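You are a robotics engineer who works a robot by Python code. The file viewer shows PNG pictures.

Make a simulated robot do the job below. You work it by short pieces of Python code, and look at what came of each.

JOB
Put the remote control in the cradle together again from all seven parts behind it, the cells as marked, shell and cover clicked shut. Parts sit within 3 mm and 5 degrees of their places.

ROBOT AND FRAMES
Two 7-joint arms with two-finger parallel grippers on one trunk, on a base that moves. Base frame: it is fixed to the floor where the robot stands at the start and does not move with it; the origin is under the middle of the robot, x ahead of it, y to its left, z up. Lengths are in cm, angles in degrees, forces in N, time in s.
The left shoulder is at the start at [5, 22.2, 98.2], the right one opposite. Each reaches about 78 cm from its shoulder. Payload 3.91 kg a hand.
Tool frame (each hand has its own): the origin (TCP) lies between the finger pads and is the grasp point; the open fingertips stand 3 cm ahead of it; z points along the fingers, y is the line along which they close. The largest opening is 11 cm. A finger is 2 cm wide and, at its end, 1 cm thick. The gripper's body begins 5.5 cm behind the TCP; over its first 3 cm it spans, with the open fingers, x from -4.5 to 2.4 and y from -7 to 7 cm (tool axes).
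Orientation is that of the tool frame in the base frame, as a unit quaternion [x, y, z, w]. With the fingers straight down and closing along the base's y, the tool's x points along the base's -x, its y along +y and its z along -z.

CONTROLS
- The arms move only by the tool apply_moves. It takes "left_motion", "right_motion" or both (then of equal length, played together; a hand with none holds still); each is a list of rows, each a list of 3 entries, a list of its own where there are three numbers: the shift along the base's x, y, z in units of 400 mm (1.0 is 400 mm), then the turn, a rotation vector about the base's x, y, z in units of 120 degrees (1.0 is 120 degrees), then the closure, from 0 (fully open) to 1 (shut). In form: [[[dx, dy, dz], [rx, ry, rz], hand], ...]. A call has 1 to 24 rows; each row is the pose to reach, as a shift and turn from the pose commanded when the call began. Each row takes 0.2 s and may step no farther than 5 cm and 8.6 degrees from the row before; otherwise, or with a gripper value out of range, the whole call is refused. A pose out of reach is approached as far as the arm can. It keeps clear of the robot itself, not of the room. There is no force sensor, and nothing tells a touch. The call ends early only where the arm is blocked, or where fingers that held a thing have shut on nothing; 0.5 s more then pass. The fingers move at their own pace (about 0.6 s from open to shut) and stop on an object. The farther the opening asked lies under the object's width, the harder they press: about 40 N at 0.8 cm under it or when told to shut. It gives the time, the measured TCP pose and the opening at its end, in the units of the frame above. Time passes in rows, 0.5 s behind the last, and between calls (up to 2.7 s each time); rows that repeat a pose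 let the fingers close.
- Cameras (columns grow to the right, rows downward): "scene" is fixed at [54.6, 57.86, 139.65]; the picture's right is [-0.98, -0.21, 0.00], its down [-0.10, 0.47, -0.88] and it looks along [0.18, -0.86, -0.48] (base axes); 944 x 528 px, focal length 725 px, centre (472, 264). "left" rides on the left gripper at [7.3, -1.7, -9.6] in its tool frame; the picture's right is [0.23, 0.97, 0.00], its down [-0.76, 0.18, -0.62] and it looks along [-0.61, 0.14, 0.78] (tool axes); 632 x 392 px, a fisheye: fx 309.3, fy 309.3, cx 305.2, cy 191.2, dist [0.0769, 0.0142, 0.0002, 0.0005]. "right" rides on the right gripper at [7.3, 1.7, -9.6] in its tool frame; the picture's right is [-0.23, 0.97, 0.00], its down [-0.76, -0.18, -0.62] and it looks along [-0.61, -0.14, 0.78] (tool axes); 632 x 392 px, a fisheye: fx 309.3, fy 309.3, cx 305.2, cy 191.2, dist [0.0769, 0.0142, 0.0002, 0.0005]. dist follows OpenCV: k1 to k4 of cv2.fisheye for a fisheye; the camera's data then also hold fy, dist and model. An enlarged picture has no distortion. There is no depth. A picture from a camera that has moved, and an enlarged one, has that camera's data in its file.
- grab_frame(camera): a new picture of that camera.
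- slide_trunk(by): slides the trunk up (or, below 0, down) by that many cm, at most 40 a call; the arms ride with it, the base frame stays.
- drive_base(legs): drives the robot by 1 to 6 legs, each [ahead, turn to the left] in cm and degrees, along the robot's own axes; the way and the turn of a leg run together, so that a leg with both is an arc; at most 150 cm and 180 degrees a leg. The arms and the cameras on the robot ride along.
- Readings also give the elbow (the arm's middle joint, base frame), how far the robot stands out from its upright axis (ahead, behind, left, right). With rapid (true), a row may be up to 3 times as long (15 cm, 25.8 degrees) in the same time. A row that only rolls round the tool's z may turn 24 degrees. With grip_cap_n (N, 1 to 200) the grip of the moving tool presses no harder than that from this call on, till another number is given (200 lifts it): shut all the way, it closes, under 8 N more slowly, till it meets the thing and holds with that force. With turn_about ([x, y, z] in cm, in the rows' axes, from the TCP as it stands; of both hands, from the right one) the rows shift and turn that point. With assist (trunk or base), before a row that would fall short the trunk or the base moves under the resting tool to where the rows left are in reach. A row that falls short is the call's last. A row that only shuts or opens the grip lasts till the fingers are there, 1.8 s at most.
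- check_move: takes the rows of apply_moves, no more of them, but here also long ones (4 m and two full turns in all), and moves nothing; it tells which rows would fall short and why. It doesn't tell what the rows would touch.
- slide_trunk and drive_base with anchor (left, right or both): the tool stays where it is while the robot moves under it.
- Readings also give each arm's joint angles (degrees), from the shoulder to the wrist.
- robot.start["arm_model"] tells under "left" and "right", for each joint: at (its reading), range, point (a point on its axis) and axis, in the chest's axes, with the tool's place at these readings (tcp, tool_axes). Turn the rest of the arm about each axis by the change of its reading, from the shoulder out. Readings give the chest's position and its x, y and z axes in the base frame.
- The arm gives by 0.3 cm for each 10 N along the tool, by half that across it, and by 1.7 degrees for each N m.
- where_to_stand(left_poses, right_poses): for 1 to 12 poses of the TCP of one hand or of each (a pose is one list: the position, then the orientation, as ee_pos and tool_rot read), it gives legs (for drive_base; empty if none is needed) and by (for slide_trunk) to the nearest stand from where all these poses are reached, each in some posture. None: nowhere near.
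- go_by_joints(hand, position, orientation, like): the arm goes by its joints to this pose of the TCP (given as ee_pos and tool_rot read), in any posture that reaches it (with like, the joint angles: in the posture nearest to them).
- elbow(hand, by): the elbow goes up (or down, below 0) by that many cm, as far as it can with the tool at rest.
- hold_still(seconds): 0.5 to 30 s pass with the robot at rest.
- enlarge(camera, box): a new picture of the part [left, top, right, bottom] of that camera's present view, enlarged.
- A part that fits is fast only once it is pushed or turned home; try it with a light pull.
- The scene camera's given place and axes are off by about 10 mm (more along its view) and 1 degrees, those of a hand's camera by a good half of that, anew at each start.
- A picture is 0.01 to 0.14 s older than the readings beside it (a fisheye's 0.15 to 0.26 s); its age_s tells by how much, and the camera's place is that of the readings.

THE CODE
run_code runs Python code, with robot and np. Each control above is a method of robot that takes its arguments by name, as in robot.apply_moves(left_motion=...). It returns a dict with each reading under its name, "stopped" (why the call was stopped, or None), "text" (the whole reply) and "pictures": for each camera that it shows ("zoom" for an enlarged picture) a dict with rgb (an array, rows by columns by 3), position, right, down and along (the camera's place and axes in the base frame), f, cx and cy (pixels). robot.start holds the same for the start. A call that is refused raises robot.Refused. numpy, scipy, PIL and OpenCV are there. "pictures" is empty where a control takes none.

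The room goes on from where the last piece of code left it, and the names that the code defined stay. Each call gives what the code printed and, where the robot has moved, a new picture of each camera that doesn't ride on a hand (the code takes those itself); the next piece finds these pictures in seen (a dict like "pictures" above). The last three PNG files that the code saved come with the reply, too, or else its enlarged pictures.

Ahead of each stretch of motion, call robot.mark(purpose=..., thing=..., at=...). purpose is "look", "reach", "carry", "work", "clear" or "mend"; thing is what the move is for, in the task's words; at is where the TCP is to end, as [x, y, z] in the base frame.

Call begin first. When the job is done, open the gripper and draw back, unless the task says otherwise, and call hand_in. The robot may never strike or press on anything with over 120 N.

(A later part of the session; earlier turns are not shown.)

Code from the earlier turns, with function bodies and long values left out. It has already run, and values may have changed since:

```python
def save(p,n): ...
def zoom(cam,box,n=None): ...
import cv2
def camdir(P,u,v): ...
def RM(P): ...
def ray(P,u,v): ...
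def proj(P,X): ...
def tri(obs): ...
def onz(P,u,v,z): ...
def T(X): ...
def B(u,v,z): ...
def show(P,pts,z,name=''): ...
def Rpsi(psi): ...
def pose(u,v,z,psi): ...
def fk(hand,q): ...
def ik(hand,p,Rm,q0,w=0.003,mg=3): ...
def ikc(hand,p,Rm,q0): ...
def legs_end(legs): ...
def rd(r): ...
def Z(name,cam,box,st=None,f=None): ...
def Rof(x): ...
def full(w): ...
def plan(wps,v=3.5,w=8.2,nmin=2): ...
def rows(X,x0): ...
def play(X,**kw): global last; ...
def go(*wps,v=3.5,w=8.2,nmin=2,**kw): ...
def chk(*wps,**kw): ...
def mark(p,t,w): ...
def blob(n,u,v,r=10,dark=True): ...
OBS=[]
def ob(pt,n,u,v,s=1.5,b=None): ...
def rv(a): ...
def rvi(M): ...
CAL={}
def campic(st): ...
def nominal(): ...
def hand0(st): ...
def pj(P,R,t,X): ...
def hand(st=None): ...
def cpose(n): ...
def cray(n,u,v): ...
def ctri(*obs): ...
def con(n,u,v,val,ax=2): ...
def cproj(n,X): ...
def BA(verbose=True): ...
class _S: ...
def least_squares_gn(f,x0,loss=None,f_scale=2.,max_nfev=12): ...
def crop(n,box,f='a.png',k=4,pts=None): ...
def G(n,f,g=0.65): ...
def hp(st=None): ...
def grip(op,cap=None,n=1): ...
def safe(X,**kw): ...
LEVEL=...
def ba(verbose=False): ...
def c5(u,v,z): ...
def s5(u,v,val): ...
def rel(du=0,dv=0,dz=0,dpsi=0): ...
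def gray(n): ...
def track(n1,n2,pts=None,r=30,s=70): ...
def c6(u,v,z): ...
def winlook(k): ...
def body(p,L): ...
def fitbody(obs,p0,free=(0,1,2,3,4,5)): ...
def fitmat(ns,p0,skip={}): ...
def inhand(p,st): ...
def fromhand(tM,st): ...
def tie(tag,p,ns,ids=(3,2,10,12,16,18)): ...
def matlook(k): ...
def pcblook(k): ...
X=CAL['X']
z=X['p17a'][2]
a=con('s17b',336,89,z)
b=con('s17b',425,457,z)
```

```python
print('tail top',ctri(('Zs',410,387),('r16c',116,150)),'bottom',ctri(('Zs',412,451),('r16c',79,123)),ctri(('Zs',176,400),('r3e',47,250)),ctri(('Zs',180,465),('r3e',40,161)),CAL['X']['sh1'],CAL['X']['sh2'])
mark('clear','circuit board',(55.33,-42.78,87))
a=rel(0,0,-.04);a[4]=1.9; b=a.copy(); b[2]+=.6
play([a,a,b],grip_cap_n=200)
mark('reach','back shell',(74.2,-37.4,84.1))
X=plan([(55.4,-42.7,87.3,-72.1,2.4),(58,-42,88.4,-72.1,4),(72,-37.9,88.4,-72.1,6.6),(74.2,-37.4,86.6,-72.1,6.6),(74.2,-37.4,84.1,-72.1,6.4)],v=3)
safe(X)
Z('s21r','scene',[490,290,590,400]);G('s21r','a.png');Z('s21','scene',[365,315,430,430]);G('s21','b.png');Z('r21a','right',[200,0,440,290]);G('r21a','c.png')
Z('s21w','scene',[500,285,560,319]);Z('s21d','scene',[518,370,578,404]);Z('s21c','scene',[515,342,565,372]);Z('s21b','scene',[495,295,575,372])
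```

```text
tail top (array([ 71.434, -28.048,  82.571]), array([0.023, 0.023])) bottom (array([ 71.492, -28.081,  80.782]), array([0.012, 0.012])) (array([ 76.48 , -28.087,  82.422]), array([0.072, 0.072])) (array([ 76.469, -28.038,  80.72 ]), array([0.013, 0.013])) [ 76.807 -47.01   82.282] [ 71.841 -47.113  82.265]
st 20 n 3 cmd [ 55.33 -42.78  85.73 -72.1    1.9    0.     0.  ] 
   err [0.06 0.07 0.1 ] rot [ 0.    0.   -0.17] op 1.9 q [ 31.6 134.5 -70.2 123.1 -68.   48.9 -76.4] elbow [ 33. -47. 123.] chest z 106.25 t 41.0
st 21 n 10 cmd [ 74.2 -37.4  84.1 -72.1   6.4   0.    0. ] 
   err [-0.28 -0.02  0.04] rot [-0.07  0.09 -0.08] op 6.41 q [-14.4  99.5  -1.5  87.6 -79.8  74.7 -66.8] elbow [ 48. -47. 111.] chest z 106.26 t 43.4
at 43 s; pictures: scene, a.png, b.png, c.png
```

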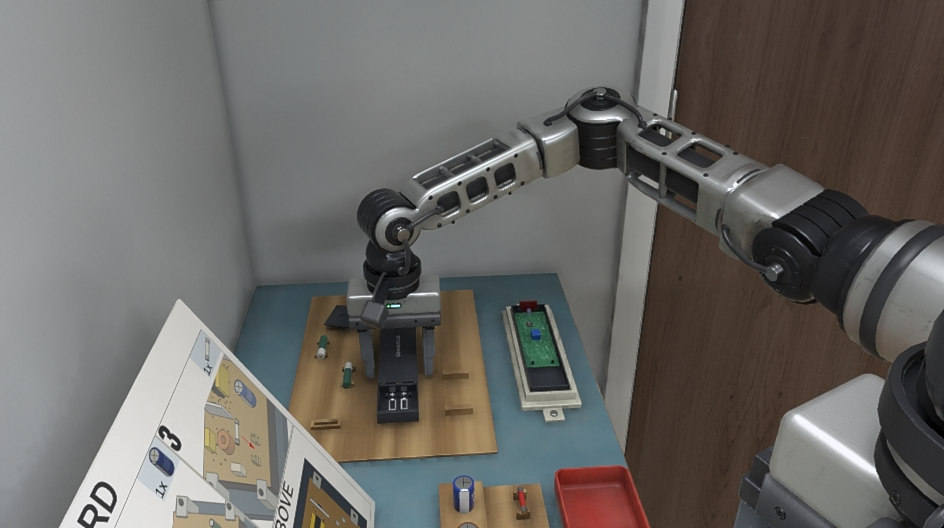

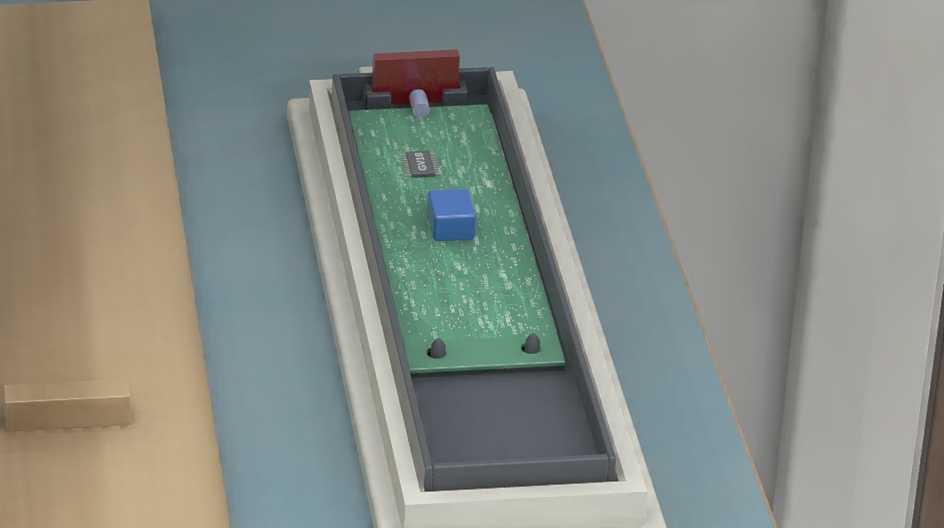

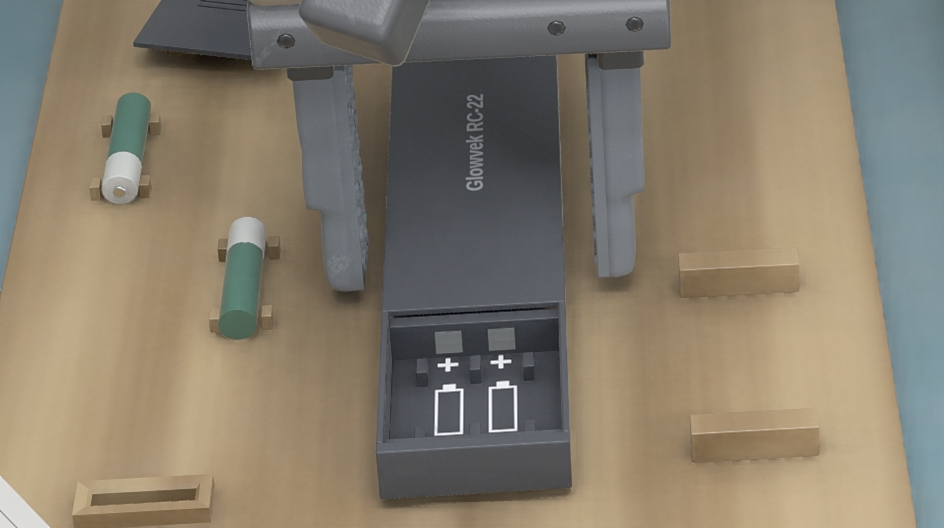

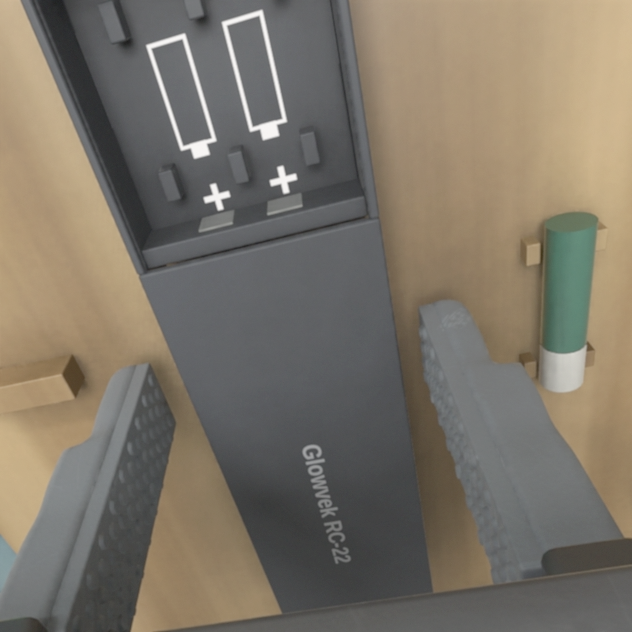

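```python
Z('r21b','right',[200,0,365,110]);G('r21b','a.png');Z('s21e','scene',[372,376,424,426]);G('s21e','b.png');G('s21w','c.png')
Z('r21c','right',[385,95,465,195])
```

```text
at 43 s; pictures: a.png, b.png, c.png
```

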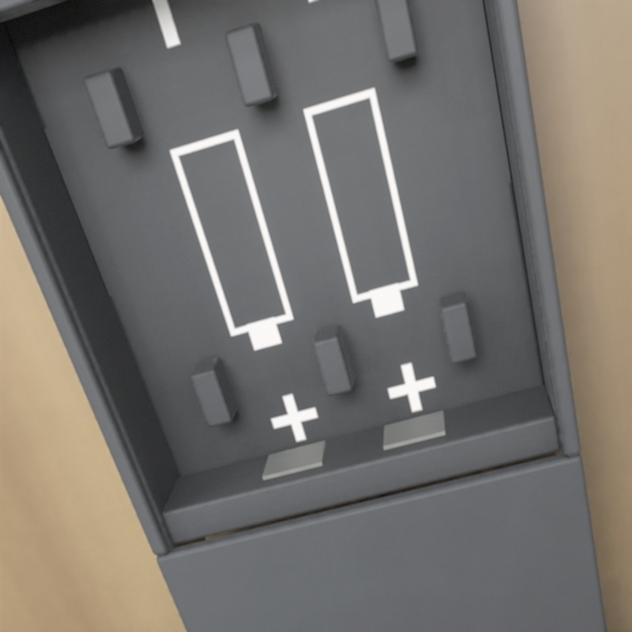

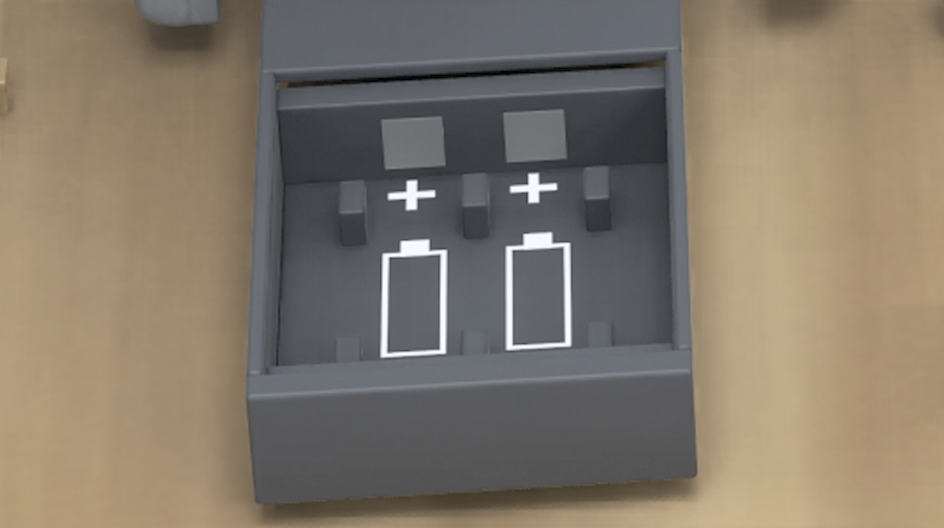

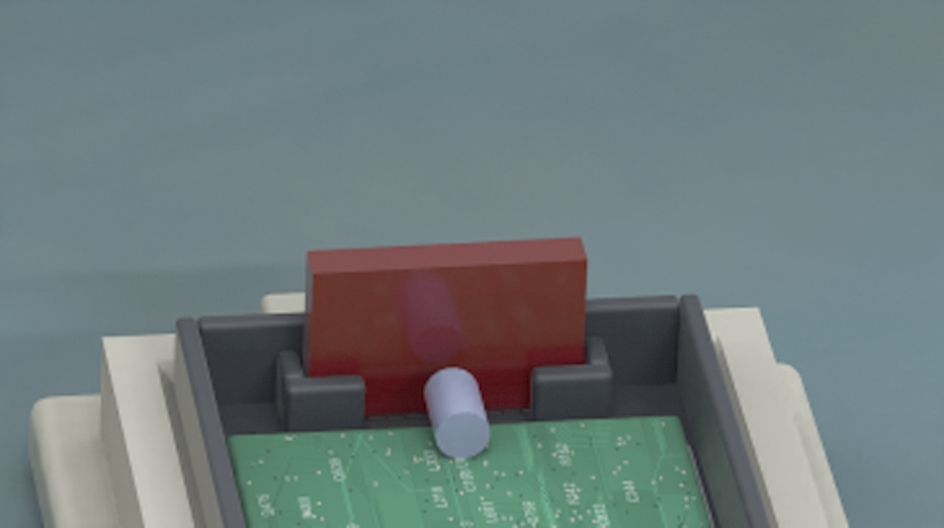

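```python
ob('plus1','r21b',412,387,b=-30);ob('plus2','r21b',294,418,b=-30);ob('plus1','s21e',411.5,195,1);ob('plus2','s21e',533.5,188,1);ob('plus1','r16c',332,464.5,1);ob('plus2','r16c',224.5,487,1)
ob('o1','r21b',376.5,87.5);ob('o1','s21e',381,358);ob('o1','r16c',388,242.5)
ob('o2','r21b',170,150.5);ob('o2','s21e',572.5,347.5);ob('o2','r16c',200.5,286.5)
ob('seam1','r21b',580,457,2.5);ob('seam1','s21e',260.5,71,2);ob('seam1','r16c',510,531,2)
ob('seam2','r21b',157,556,2.5);ob('seam2','s21e',682,47,2);ob('seam2','r16c',119,607,2)
ob('tt2','s21e',692,370,2);ob('tt2','r16c',116,148,2);ob('tb2','s21e',697,476,2);ob('tb2','r16c',78,122,2)
ob('tb1','s21e',255,504,2);ob('tb1','r3e',40,161,2);ob('tt1','s21e',246,396,2);ob('tt1','r3e',46,249,2)
LEVEL.append(['plus1','plus2','o1','o2']);LEVEL.append(['sh1','sh2','seam1','seam2','tt1','tt2'])
NS=['plus1','plus2','o1','o2','seam1','seam2','tt1','tt2','tb1','tb2','sh1','sh2']
ba(NS+['pinA','pinC']);hp()
X=CAL['X']; hc=(X['sh1']+X['sh2'])/2; tc=(X['tt1']+X['tt2'])/2; yaw=np.degrees(np.arctan2(hc[0]-tc[0],tc[1]-hc[1])); c=(hc+tc)/2
print(c,yaw,np.linalg.norm(hc-tc))
SM={n:rv([0,0,-yaw])@(X[n]-c) for n in NS}
for n in NS: print(n,SM[n])
SH0=np.r_[c,0,0,yaw]
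loc=lambda P:(rv([0,0,-yaw])@(P-c)).round(2)
zb=X['plus1'][2]
print('bay floor head corners',loc(con('s21e',285,184,zb)),loc(con('s21e',667,163,zb)),loc(con('r16c',444,461,zb)))
print('ledge',loc(ctri(('s21e',279,110),('r21b',556,418),('r16c',492,499))[0]),loc(ctri(('s21e',665,88),('r21b',164,513))[0]),loc(ctri(('s21e',664,67),('r21b',173,545))[0]))
print('plate',[loc(ctri(('s21e',*a),('r21b',*b))[0]) for a,b in [((381,120),(444,436)),((443,116),(384,450)),((385,169),(444,411))]])
print('rib feet',[loc(con('s21e',*a,zb)) for a in [(342,246),(367,245),(464,239),(488,238),(586,232),(610,230)]])
print('rib top',loc(ctri(('s21e',352,182),('r21b',464,361))[0]))
```

```text
rms 0.46 g [ 0.251 -0.133 -0.101  0.329 -0.179  1.283  0.64  -0.063  0.173 -0.03  -0.247  0.208  0.967  0.075  2.999]
bad [('w5b', 'r5a', [0.9, 3.6]), ('w5b', 's5', [-4.9, 1.6])]
13 [ 0.024 -0.025 -0.073 -0.024 -0.165 -0.133]
14 [-0.098  0.073 -0.07   0.076  0.083  0.177]
15 [-0.025 -0.026  0.009 -0.098  0.043 -0.093]
16 [-0.017 -0.04  -0.016  0.012  0.074  0.066]
17 [ 0.032  0.091 -0.028  0.004 -0.055 -0.135]
21 [ 0.026 -0.045  0.219  0.017 -0.004  0.053]
plus1 [ 74.83 -33.12  80.89]; plus2 [ 73.38 -33.15  80.89]; o1 [ 75.11 -30.22  80.88]; o2 [ 72.9  -30.26  80.88]; seam1 [ 76.55 -33.85  82.27]; seam2 [ 71.56 -33.93  82.26]; tt1 [ 76.46 -28.03  82.27]; tt2 [ 71.46 -28.13  82.27]; tb1 [ 76.47 -28.03  80.7 ]; tb2 [ 71.47 -28.11  80.73]; sh1 [ 76.8  -47.    82.27]; sh2 [ 71.84 -47.09  82.26]; pinA [ 56.54 -36.85  82.39]; pinC [ 53.95 -36.88  82.4 ]; 
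hand [ 73.999 -37.431  84.324] tip [ 73.992 -37.437  81.324] minus cmd [-0.201 -0.031  0.224] rot err [-0.11  0.13 -0.16]
[ 74.141 -37.562  82.268] 1.0920117499567332 18.975920334277205
plus1 [ 0.773  4.424 -1.374]
plus2 [-0.673  4.423 -1.376]
o1 [ 1.108  7.32  -1.384]
o2 [-1.104  7.325 -1.388]
seam1 [ 2.484  3.667 -0.   ]
seam2 [-2.507  3.685 -0.004]
tt1 [2.497 9.49  0.005]
tt2 [-2.497  9.486  0.001]
tb1 [ 2.506  9.488 -1.573]
tb2 [-2.492  9.499 -1.537]
sh1 [ 2.483 -9.49  -0.001]
sh2 [-2.483 -9.486 -0.005]
bay floor head corners [ 2.28  4.09 -1.37] [-2.27  4.11 -1.37] [ 2.3   4.09 -1.37]
ledge [ 2.3   4.07 -0.26] [-2.29  4.07 -0.28] [-2.3   3.7  -0.24]
plate [array([ 1.07,  4.07, -0.5 ]), array([ 0.36,  4.09, -0.49]), array([ 1.08,  4.12, -1.21])]
rib feet [array([ 1.58,  5.29, -1.37]), array([ 1.29,  5.3 , -1.37]), array([ 0.15,  5.29, -1.37]), array([-0.13,  5.3 , -1.37]), array([-1.29,  5.3 , -1.37]), array([-1.57,  5.28, -1.37])]
rib top [ 1.44  4.69 -0.91]
at 43 s; pictures: none, as the robot has not moved
```

```python
a=rel(.08,0,-.1,.5);a[4]=5.9;b=a.copy();b[4]=0
play([a,b],grip_cap_n=35)
def shfit(n,p0,ref='r21b',pts=('plus1','plus2','o1','o2','seam1','seam2'),r=20,s=70):
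    g1,g2=gray(ref),gray(n);obs=[]
    for o in [o for o in OBS if o[1]==ref and o[0] in pts]:
        u,v=int(o[2]),int(o[3]); t=g1[v-r:v+r,u-r:u+r]; pu,pv=cproj(n,body(p0,SM[o[0]])).astype(int)
        x0,y0=max(pu-s,0),max(pv-s,0); a=g2[y0:pv+s,x0:pu+s]
        m=cv2.matchTemplate(a,t,cv2.TM_CCOEFF_NORMED); j,i=np.unravel_index(m[1:-1,1:-1].argmax(),m[1:-1,1:-1].shape);j+=1;i+=1
        di=.5*(m[j,i-1]-m[j,i+1])/(m[j,i-1]-2*m[j,i]+m[j,i+1]); dj=.5*(m[j-1,i]-m[j+1,i])/(m[j-1,i]-2*m[j,i]+m[j+1,i])
        if m.max()>.75: obs.append((n,SM[o[0]],x0+i+di+r+o[2]-u,y0+j+dj+r+o[3]-v,o[0]))
    return fitbody([o[:4] for o in obs],p0),obs
Z('r22b','right',[200,0,365,110]);G('r22b','a.png');Z('s22','scene',[365,315,430,430]);G('s22','b.png')
print(shfit('r21b',SH0)[0]);(p,e),o=shfit('r22b',SH0);print(p,e,len(o));SHH=inhand(p,22);print(SHH)
```

```text
st 22 n 2 cmd [ 74.28 -37.4   84.   -71.6    0.     0.     0.  ] 
   err [-0.2   0.    0.05] rot [-0.14  0.18 -0.01] op 4.94 q [-16.5  99.9   0.1  87.1 -79.4  74.4 -67.8] elbow [ 48. -46. 111.] chest z 106.26 t 44.4
(array([ 74.135, -37.587,  82.155,   0.849,   0.027,   1.017]), np.float64(0.68))
[ 74.161 -37.63   82.194   0.714   0.046   0.942] 0.72 6
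(array([-0.25 , -0.013,  1.834]), array([[-0.005,  1.   , -0.014],
       [ 1.   ,  0.005, -0.002],
       [-0.002, -0.014, -1.   ]]))
at 44 s; pictures: scene, a.png, b.png
```

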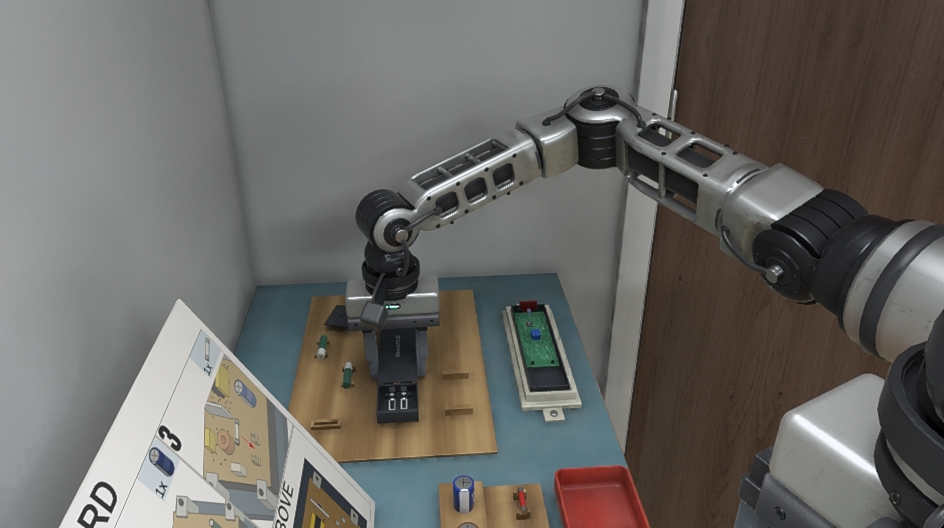

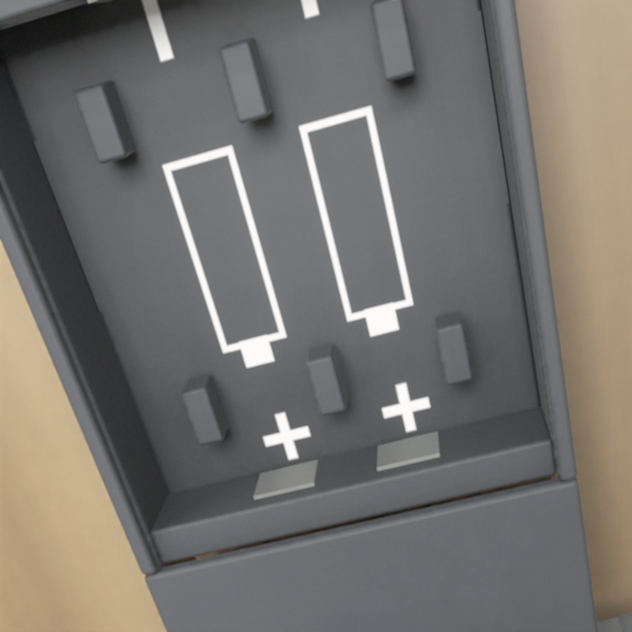

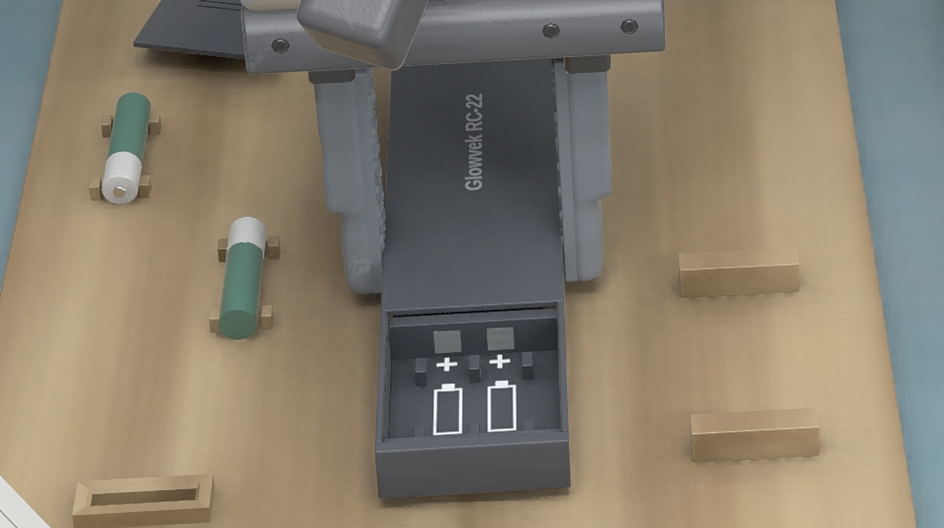

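```python
mark('carry','back shell',(55.29,-40.75,85.85))
safe(plan([(74.28,-37.4,86,-71.6),(72,-37.8,88.3,-71.6),(57.5,-40.4,88.6,-71.95),(55.31,-40.85,87.8,-71.95),(55.31,-40.85,86.9,-71.95)],v=2.5))
def shlook(k):
    Z(f'r{k}b','right',[200,0,365,110]);Z(f's{k}','scene',[490,280,590,404]);G(f's{k}','a.png');Z(f's{k}d','scene',[510,345,585,402]);G(f's{k}d','b.png');Z(f'r{k}a','right',[150,0,440,200]);G(f'r{k}a','c.png');Z(f's{k}w','scene',[495,280,565,325])
shlook(23)
```

```text
st 23 n 11 cmd [ 55.31 -40.85  86.9  -71.95   0.     0.     0.  ] 
   err [-0.04  0.02  0.04] rot [ 0.    0.   -0.23] op 4.94 q [ 32.8 135.  -67.  126.2 -69.1  51.6 -72.1] elbow [ 33. -46. 123.] chest z 106.26 t 47.0
at 47 s; pictures: scene, a.png, b.png, c.png
```

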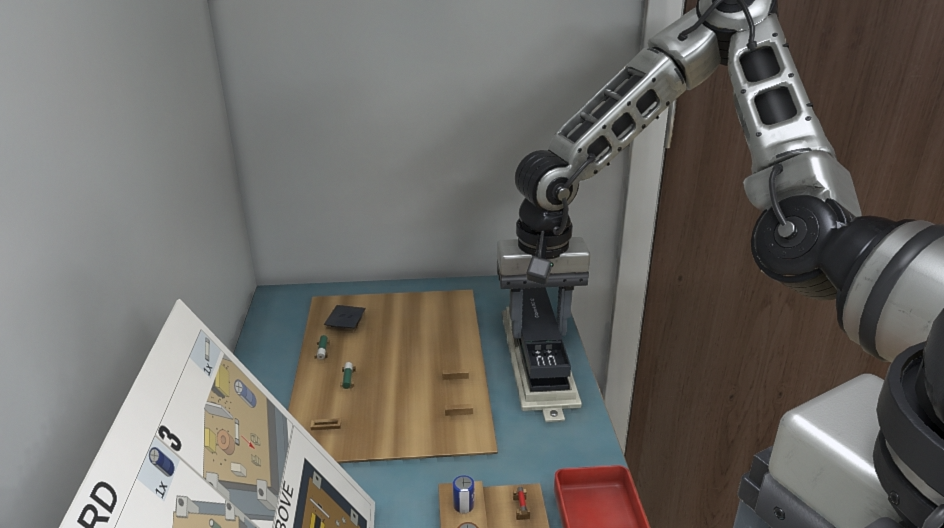

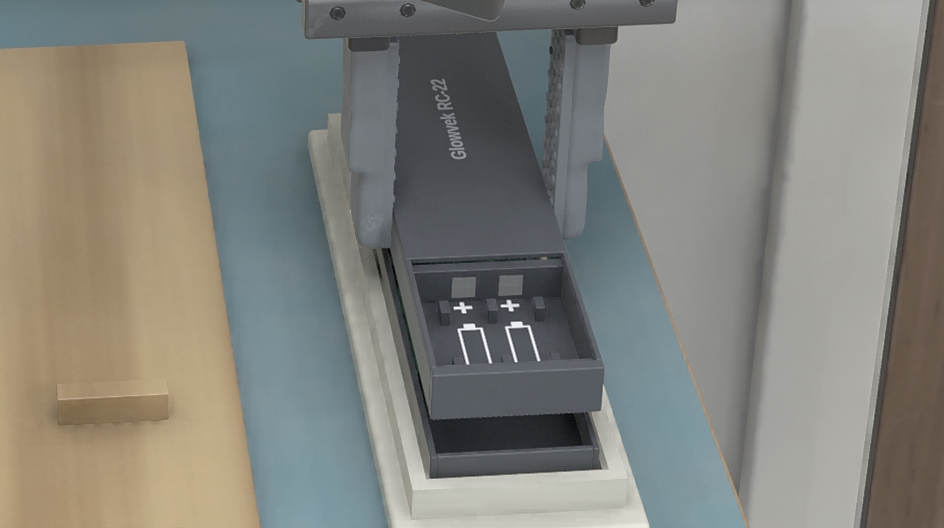

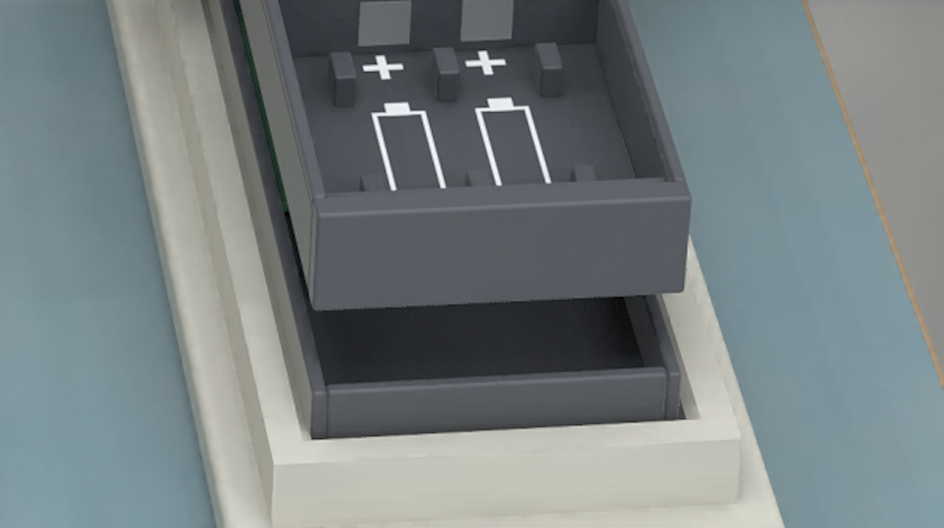

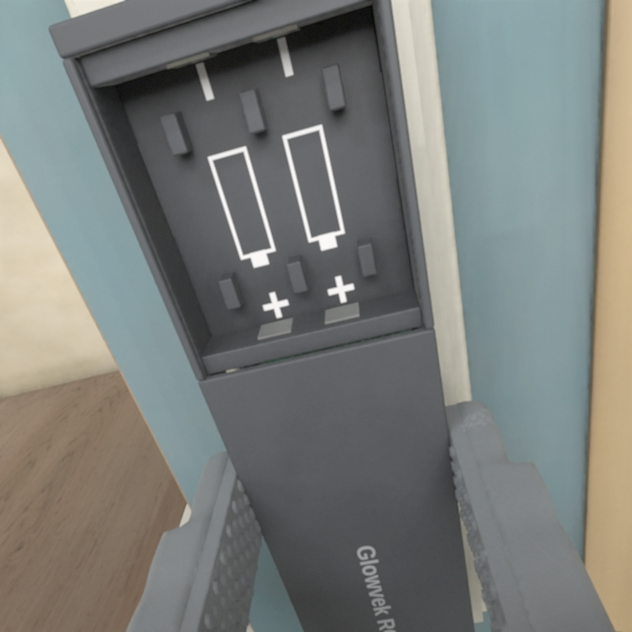

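```python
Z('r23c','right',[150,0,400,30]);G('r23c','a.png');Z('r23d','right',[430,0,632,250]);G('r23d','b.png');Z('s23p','scene',[430,360,490,420]);G('s23p','c.png')
```

```text
at 47 s; pictures: a.png, b.png, c.png
```

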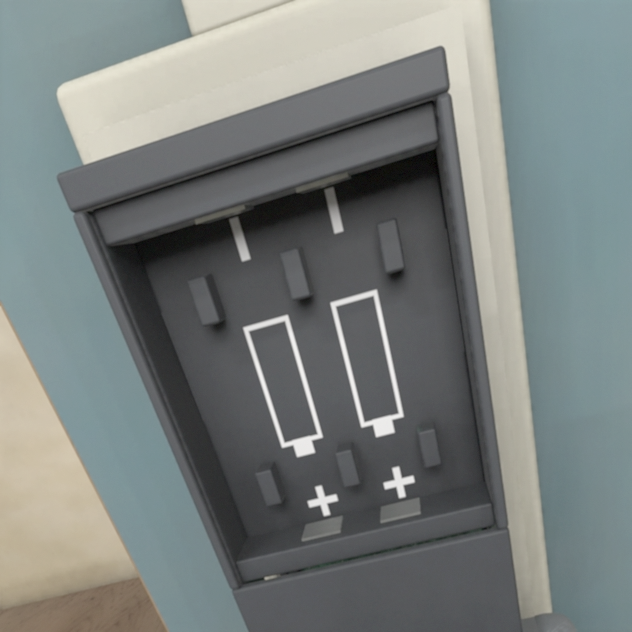

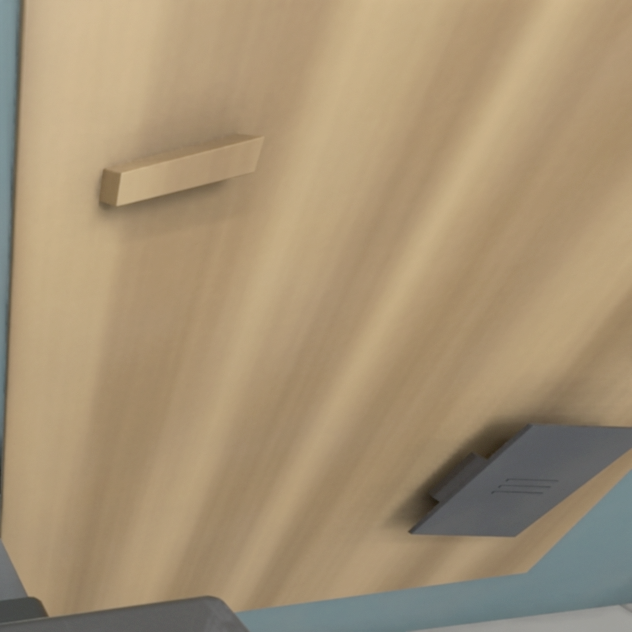

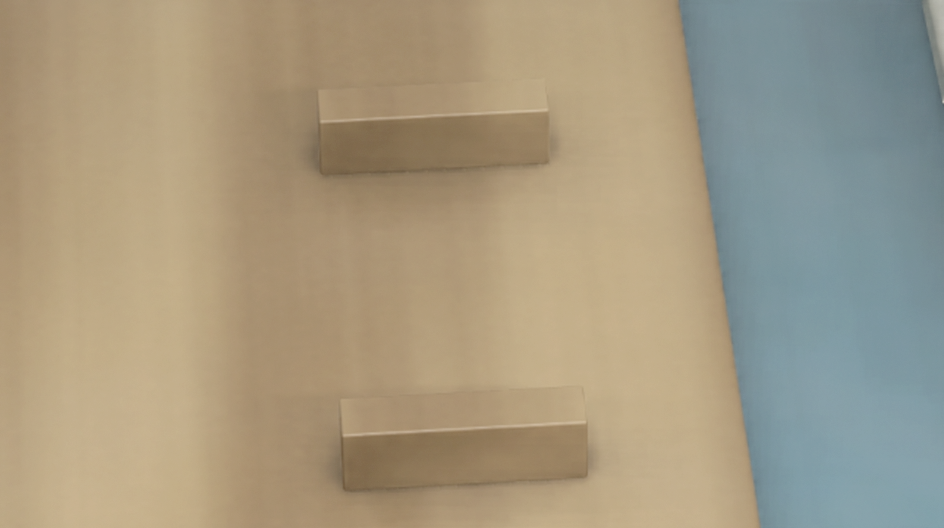

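```python
Z('r23e','right',[270,0,350,6]);crop('r23c',(400,0,520,120),'a.png',k=6);crop('r2f1',(370,160,490,310),'b.png',k=5);crop('r15a',(230,470,460,580),'c.png',k=5)
```

```text
at 47 s; pictures: a.png, b.png, c.png
```

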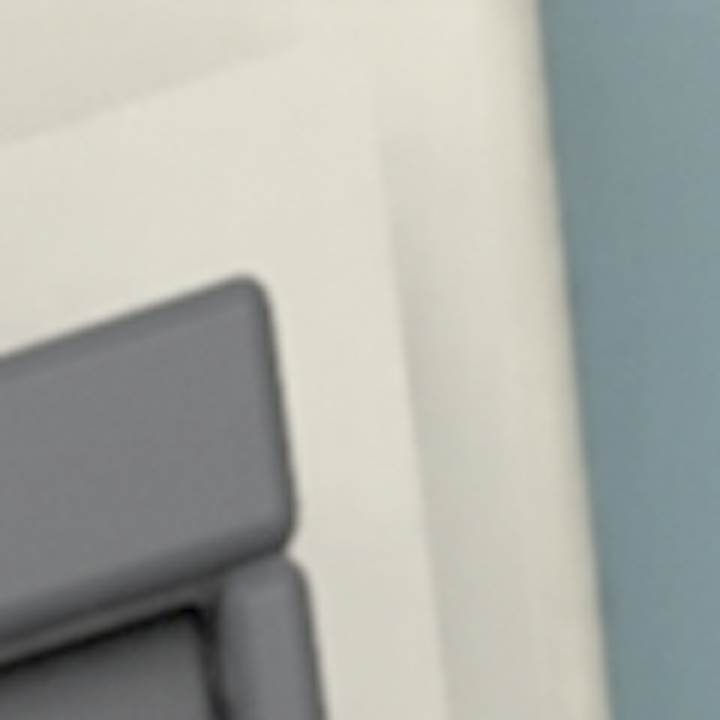

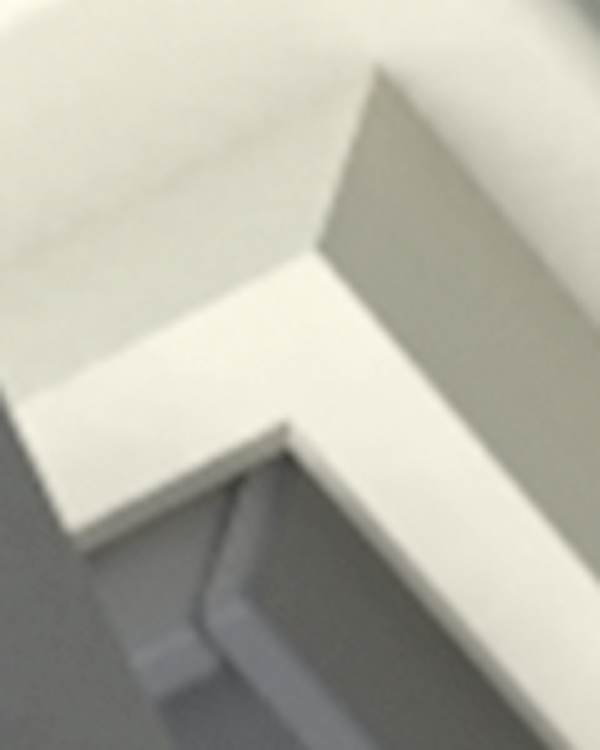

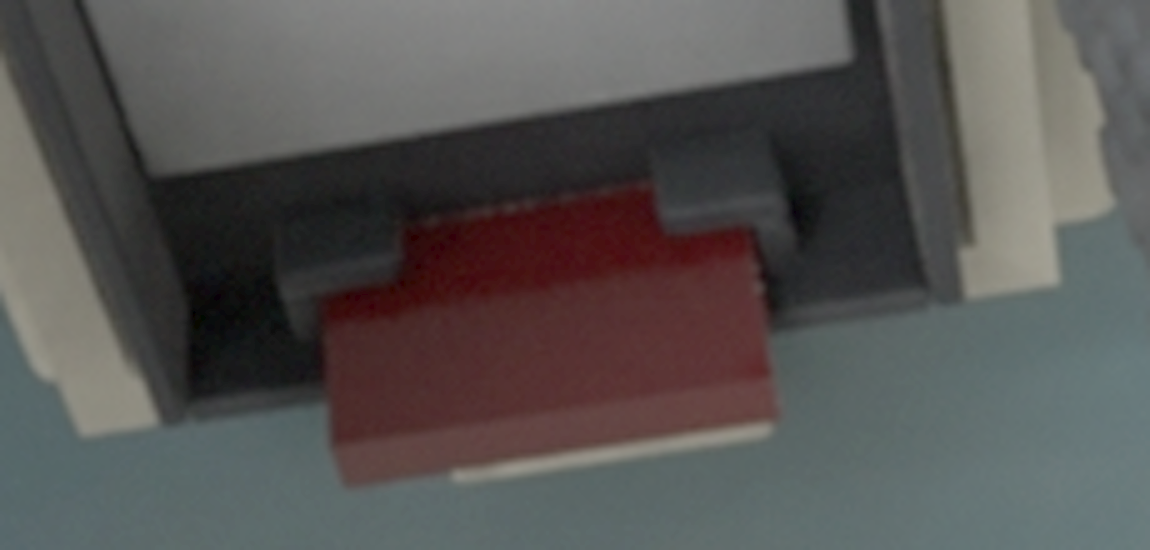

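```python
ob('rim1','r23c',400+367/6,20/6,2);ob('rim1','r2f1',370+316/5,160+247/5);ob('rim1','s13d',132,390)
ob('rim2','r2f1',124,370,2);ob('rim2','s13d',914,349,2)
ob('rim3','r15a',230+1062/5,470+286/5,1);ob('rim3','s10w',102,338);ob('rim3','r2g',471,279)
ob('rim4','r15a',230+82/5,470+438/5,1);ob('rim4','s10w',759,308);ob('rim4','r2g',201,377)
LEVEL.append(['rim1','rim2','rim3','rim4'])
ob('blk1','r23d',122,172);ob('blk1','s23p',549,111);ob('blk2','r23d',265,137);ob('blk2','s23p',319,122);ob('blk2','r21a',65,372)
ob('blk3','r23d',104,168);ob('blk3','s23p',550,162);LEVEL.append(['blk1','blk2']);LEVEL[2].append('blk3')
ob('cv2','r23d',414,533,2);ob('cv1','r23d',516,536,2);ob('cv3','r23d',535,425,2)
ob('b23a','r23c',444,45.5);ob('b23a','s23d',313,213,2);ob('b23b','r23c',56,176);ob('b23b','s23d',692,196,2)
ob('b23c','r23c',399,483,b=-20);ob('b23c','s23d',383,67.5,1);ob('b23d','r23c',323,501,b=-20);ob('b23d','s23d',485.5,63,1)
ba(['rim1','rim2','rim3','rim4','pinA','pinC','b23a','b23b','b23c','b23d']);hp()
o=[('r23c',SM['tt1'],444,45.5),('s23d',SM['tt1'],313,213),('r23c',SM['tt2'],56,176),('s23d',SM['tt2'],692,196),('s23d',SM['tb1'],312,311),('s23d',SM['tb2'],685,292),('s23d',SM['plus1'],383,67.5),('s23d',SM['plus2'],485.5,63),('s23',SM['seam1'],406,257),('s23',SM['seam2'],566,251)]
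o+=[a[:4] for a in shfit('r23b',fromhand(SHH,23))[1]]
p23,e=fitbody(o,fromhand(SHH,23));print('back',p23,e)
fc=[ctri(('r15a',230+963/5,470+303/5),('s21w',176,321)),ctri(('r15a',230+160/5,470+425/5),('s21w',698,295))];print('front head',fc)
print('win top back',ctri(('r15a',230+779/5,470+420/5),('s15b',346,51)),ctri(('r15a',230+343/5,470+489/5),('s15b',489,44)))
for z in (82.4,82.45): print('front tail',con('s23d',311,391,z),con('s23d',681,373,z))
print('side line',[con('s23',u,v,p23[2]) for u,v in [(497,33),(566,251),(604,366)]])
```

```text
rms 0.47 g [ 0.224 -0.086 -0.108  0.317 -0.179  1.302  0.657 -0.071  0.169 -0.05  -0.289  0.217  0.967  0.077  2.999]
bad [('w5b', 'r5a', [0.9, 3.6]), ('w5b', 's5', [-4.9, 1.6]), ('rim1', 'r23c', [-4.7, -1.0])]
14 [-0.099  0.063 -0.085  0.078  0.082  0.2  ]
15 [-0.026 -0.038 -0.015 -0.046  0.073 -0.078]
16 [-0.026 -0.029 -0.017  0.019  0.085  0.058]
17 [ 0.029  0.083 -0.038  0.001 -0.055 -0.129]
21 [ 0.039 -0.035  0.254 -0.021  0.055  0.066]
23 [ 0.014  0.057  0.243 -0.121 -0.257 -0.185]
rim1 [ 58.25 -30.73  81.77]; rim2 [ 51.95 -30.78  81.78]; rim3 [ 58.51 -51.05  81.78]; rim4 [ 52.19 -51.16  81.76]; pinA [ 56.53 -36.85  82.38]; pinC [ 53.95 -36.89  82.38]; b23a [ 57.71 -31.54  85.28]; b23b [ 52.67 -31.59  85.27]; b23c [ 55.99 -36.72  83.8 ]; b23d [ 54.53 -36.73  83.79]; 
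hand [ 55.258 -40.833  87.148] tip [ 55.273 -40.846  84.148] minus cmd [-0.052  0.017  0.248] rot err [-0.25 -0.29 -0.26]
back [ 55.268 -41.07   85.297  -0.348   0.166   0.474] 1.94
front head [(array([ 57.881, -50.445,  82.319]), array([0.006, 0.006])), (array([ 52.963, -50.158,  82.574]), array([0.002, 0.002]))]
win top back (array([ 56.68 , -50.16 ,  83.207]), array([0.003, 0.003])) (array([ 54.083, -50.209,  83.211]), array([0.003, 0.003]))
front tail [ 57.674 -31.438  82.4  ] [ 52.667 -31.465  82.4  ]
front tail [ 57.685 -31.377  82.45 ] [ 52.682 -31.404  82.45 ]
side line [array([ 52.886, -50.248,  85.297]), array([ 52.799, -37.344,  85.297]), array([ 52.715, -31.585,  85.297])]
at 47 s; pictures: none, as the robot has not moved
```

```python
play([rel(0,0,-.3,.1),rel(-.01,0,-.65,.15),rel(-.02,.05,-.88,.15),rel(-.02,.09,-1.0,.15)])
def shlook(k):
    Z(f'r{k}b','right',[200,0,365,110]);Z(f's{k}','scene',[490,280,590,404]);G(f's{k}','a.png');Z(f's{k}d','scene',[510,345,585,402]);G(f's{k}d','b.png');Z(f'r{k}c','right',[150,0,400,30]);G(f'r{k}c','c.png');Z(f'r{k}d','right',[430,0,632,250]);Z(f's{k}t','scene',[522,366,577,397])
shlook(24)
```

```text
st 24 n 4 cmd [ 55.29 -40.76  85.9  -71.8    0.     0.     0.  ] 
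   err [0.02 0.   0.13] rot [ 0.09  0.07 -0.38] op 4.94 q [ 32.  133.7 -67.8 126.1 -70.5  50.1 -71. ] elbow [ 33. -46. 123.] chest z 106.26 t 48.0
at 48 s; pictures: scene, a.png, b.png, c.png
```

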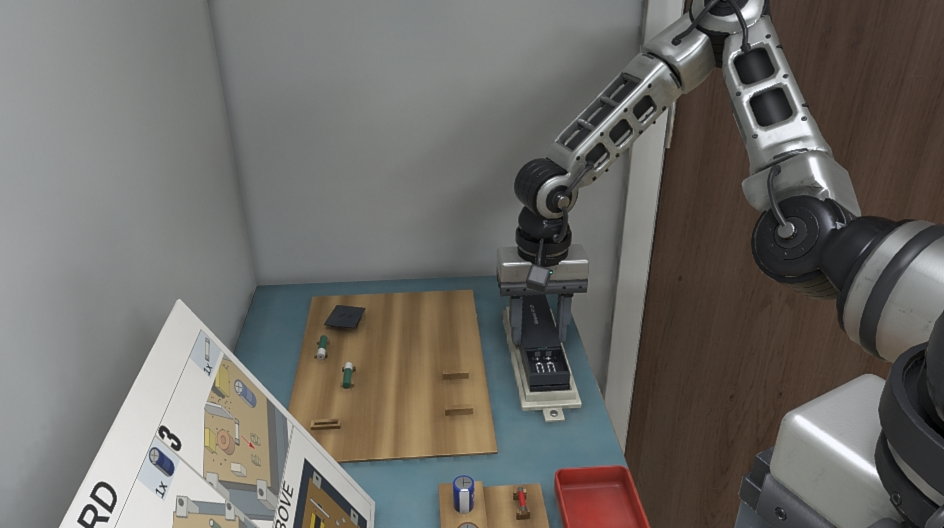

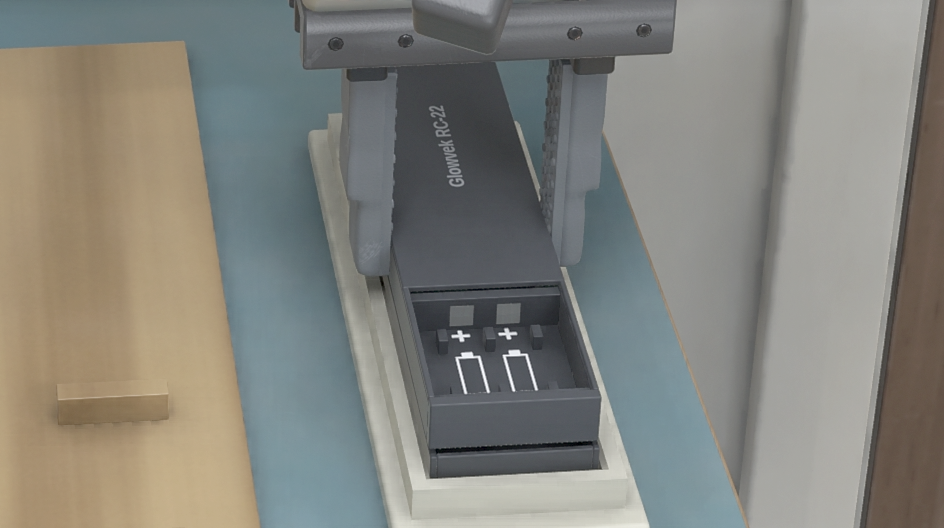

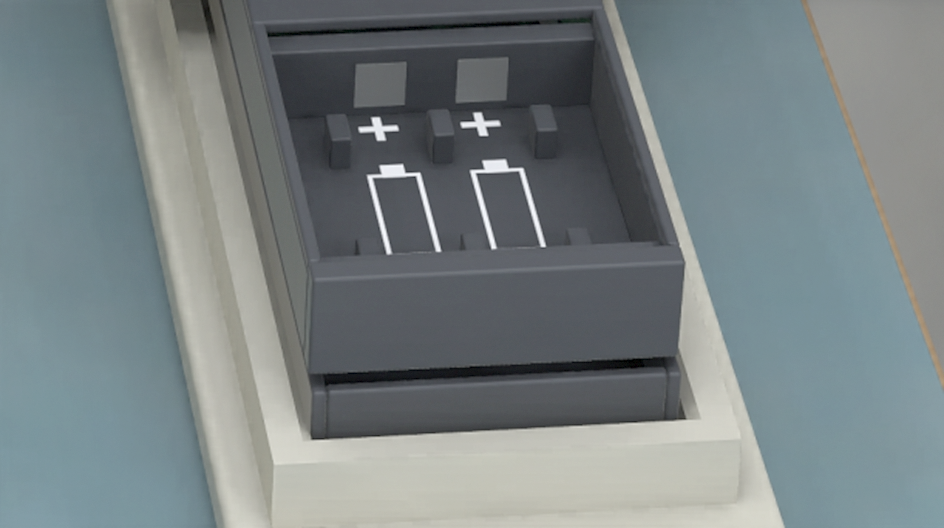

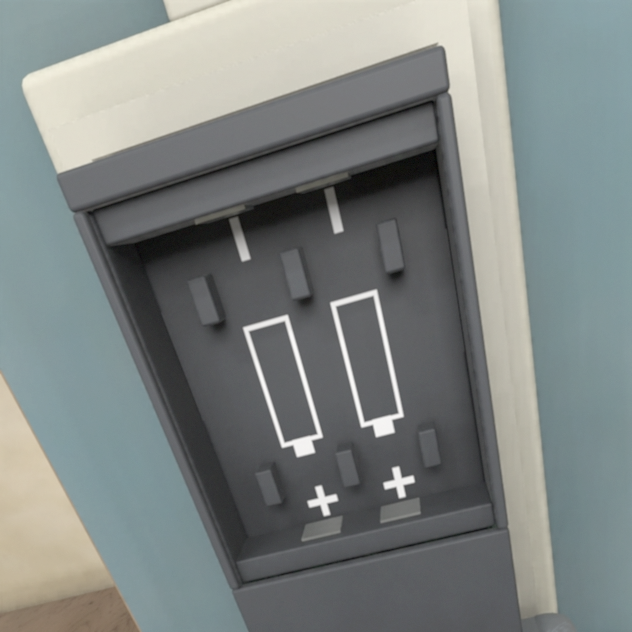

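```python
SHH=inhand(p23,23)
track('r23d','r24d',r=14)
ob('rimi1','r24c',438,42.5,1.5);ob('rimi1','r2f1',370+287/5,160+422/5);ob('rimi1','s13d',180,351)
ob('rimi2','r24c',92,161,1.5);ob('rimi2','s13d',846,315);LEVEL[-2]+=['rimi1','rimi2'];print(LEVEL[-2])
ob('b24a','r24c',444,45.5);ob('b24a','s24d',309,278,2);ob('b24b','r24c',56,176);ob('b24b','s24d',685,261,2)
ob('b24c','r24c',399,483,b=-20);ob('b24c','s24d',378.5,129,1);ob('b24d','r24c',323,501,b=-20);ob('b24d','s24d',480.5,124.5,1)
ba(['rim1','rimi1','rimi2','pinA','b24a','b24b','b24c','b24d']);hp(23);hp()
o=[('r24c',SM['tt1'],444,45.5),('s24d',SM['tt1'],309,278),('r24c',SM['tt2'],56,176),('s24d',SM['tt2'],685,261),('s24d',SM['tb1'],308,375),('s24d',SM['tb2'],678,356),('s24d',SM['plus1'],378.5,129),('s24d',SM['plus2'],480.5,124.5),('s24',SM['seam1'],404,286),('s24',SM['seam2'],563,280)]
o+=[a[:4] for a in shfit('r24b',fromhand(SHH,24))[1]]
p24,e=fitbody(o,fromhand(SHH,24));print('back',p24,e,fromhand(SHH,24))
print('side line',[con('s24',u,v,p24[2]) for u,v in [(495,63),(563,280),(601,396)]])
G('s24t','a.png')
```

```text
['rim1', 'rim2', 'rim3', 'rim4', 'rimi1', 'rimi2']
rms 0.47 g [ 0.227 -0.09  -0.102  0.321 -0.184  1.298  0.653 -0.07   0.177 -0.037 -0.293  0.229  0.967  0.075  2.999]
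bad [('w5b', 'r5a', [0.9, 3.6]), ('w5b', 's5', [-5.0, 1.6]), ('rim1', 'r23c', [-4.7, -0.9])]
15 [-0.023 -0.037 -0.013 -0.036  0.069 -0.069]
16 [-0.02  -0.021 -0.009  0.02   0.078  0.064]
17 [ 0.032  0.085 -0.036  0.002 -0.055 -0.128]
21 [ 0.043 -0.027  0.262 -0.019  0.056  0.068]
23 [ 0.02   0.068  0.256 -0.111 -0.27  -0.174]
24 [-0.055 -0.069 -0.047 -0.036  0.103 -0.062]
rim1 [ 58.26 -30.73  81.77]; rimi1 [ 57.8  -31.18  81.78]; rimi2 [ 52.42 -31.24  81.77]; pinA [ 56.53 -36.85  82.37]; b24a [ 57.73 -31.52  84.23]; b24b [ 52.71 -31.56  84.21]; b24c [ 56.02 -36.63  82.8 ]; b24d [ 54.57 -36.64  82.79]; 
hand [ 55.262 -40.824  87.161] tip [ 55.277 -40.836  84.161] minus cmd [-0.048  0.026  0.261] rot err [-0.23 -0.3  -0.25]

hand [ 55.295 -40.799  85.991] tip [ 55.288 -40.805  82.991] minus cmd [ 0.005 -0.039  0.091] rot err [-0.11  0.13 -0.4 ]
back [ 55.29  -41.033  84.209  -0.09    0.069   0.451] 1.22 [ 55.292 -41.032  84.139  -0.214   0.585   0.484]
side line [array([ 52.933, -50.067,  84.209]), array([ 52.828, -37.358,  84.209]), array([ 52.733, -31.596,  84.209])]
at 48 s; pictures: a.png
```

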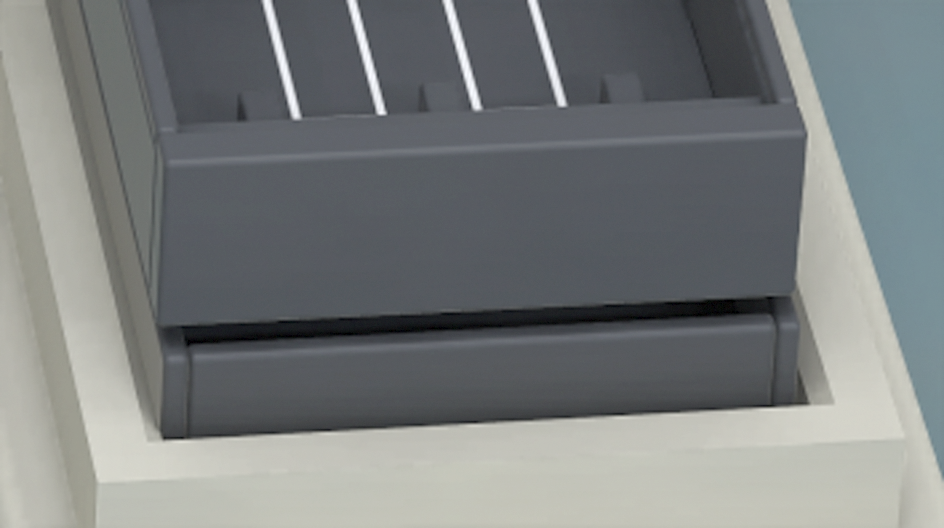

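```python
play([rel(-.03,.11,-.03,.1),rel(-.03,.12,-.14,.12),rel(-.03,.12,-.27,.12)])
shlook(25);G('s25t','a.png')
```

```text
st 25 n 3 cmd [ 55.26 -40.64  85.63 -71.68   0.     0.     0.  ] 
   err [0.   0.03 0.2 ] rot [-0.16  0.02  0.23] op 4.94 q [ 31.9 133.6 -67.9 126.2 -70.9  50.  -71.2] elbow [ 34. -47. 123.] chest z 106.26 t 48.8
at 49 s; pictures: scene, b.png, c.png, a.png
```

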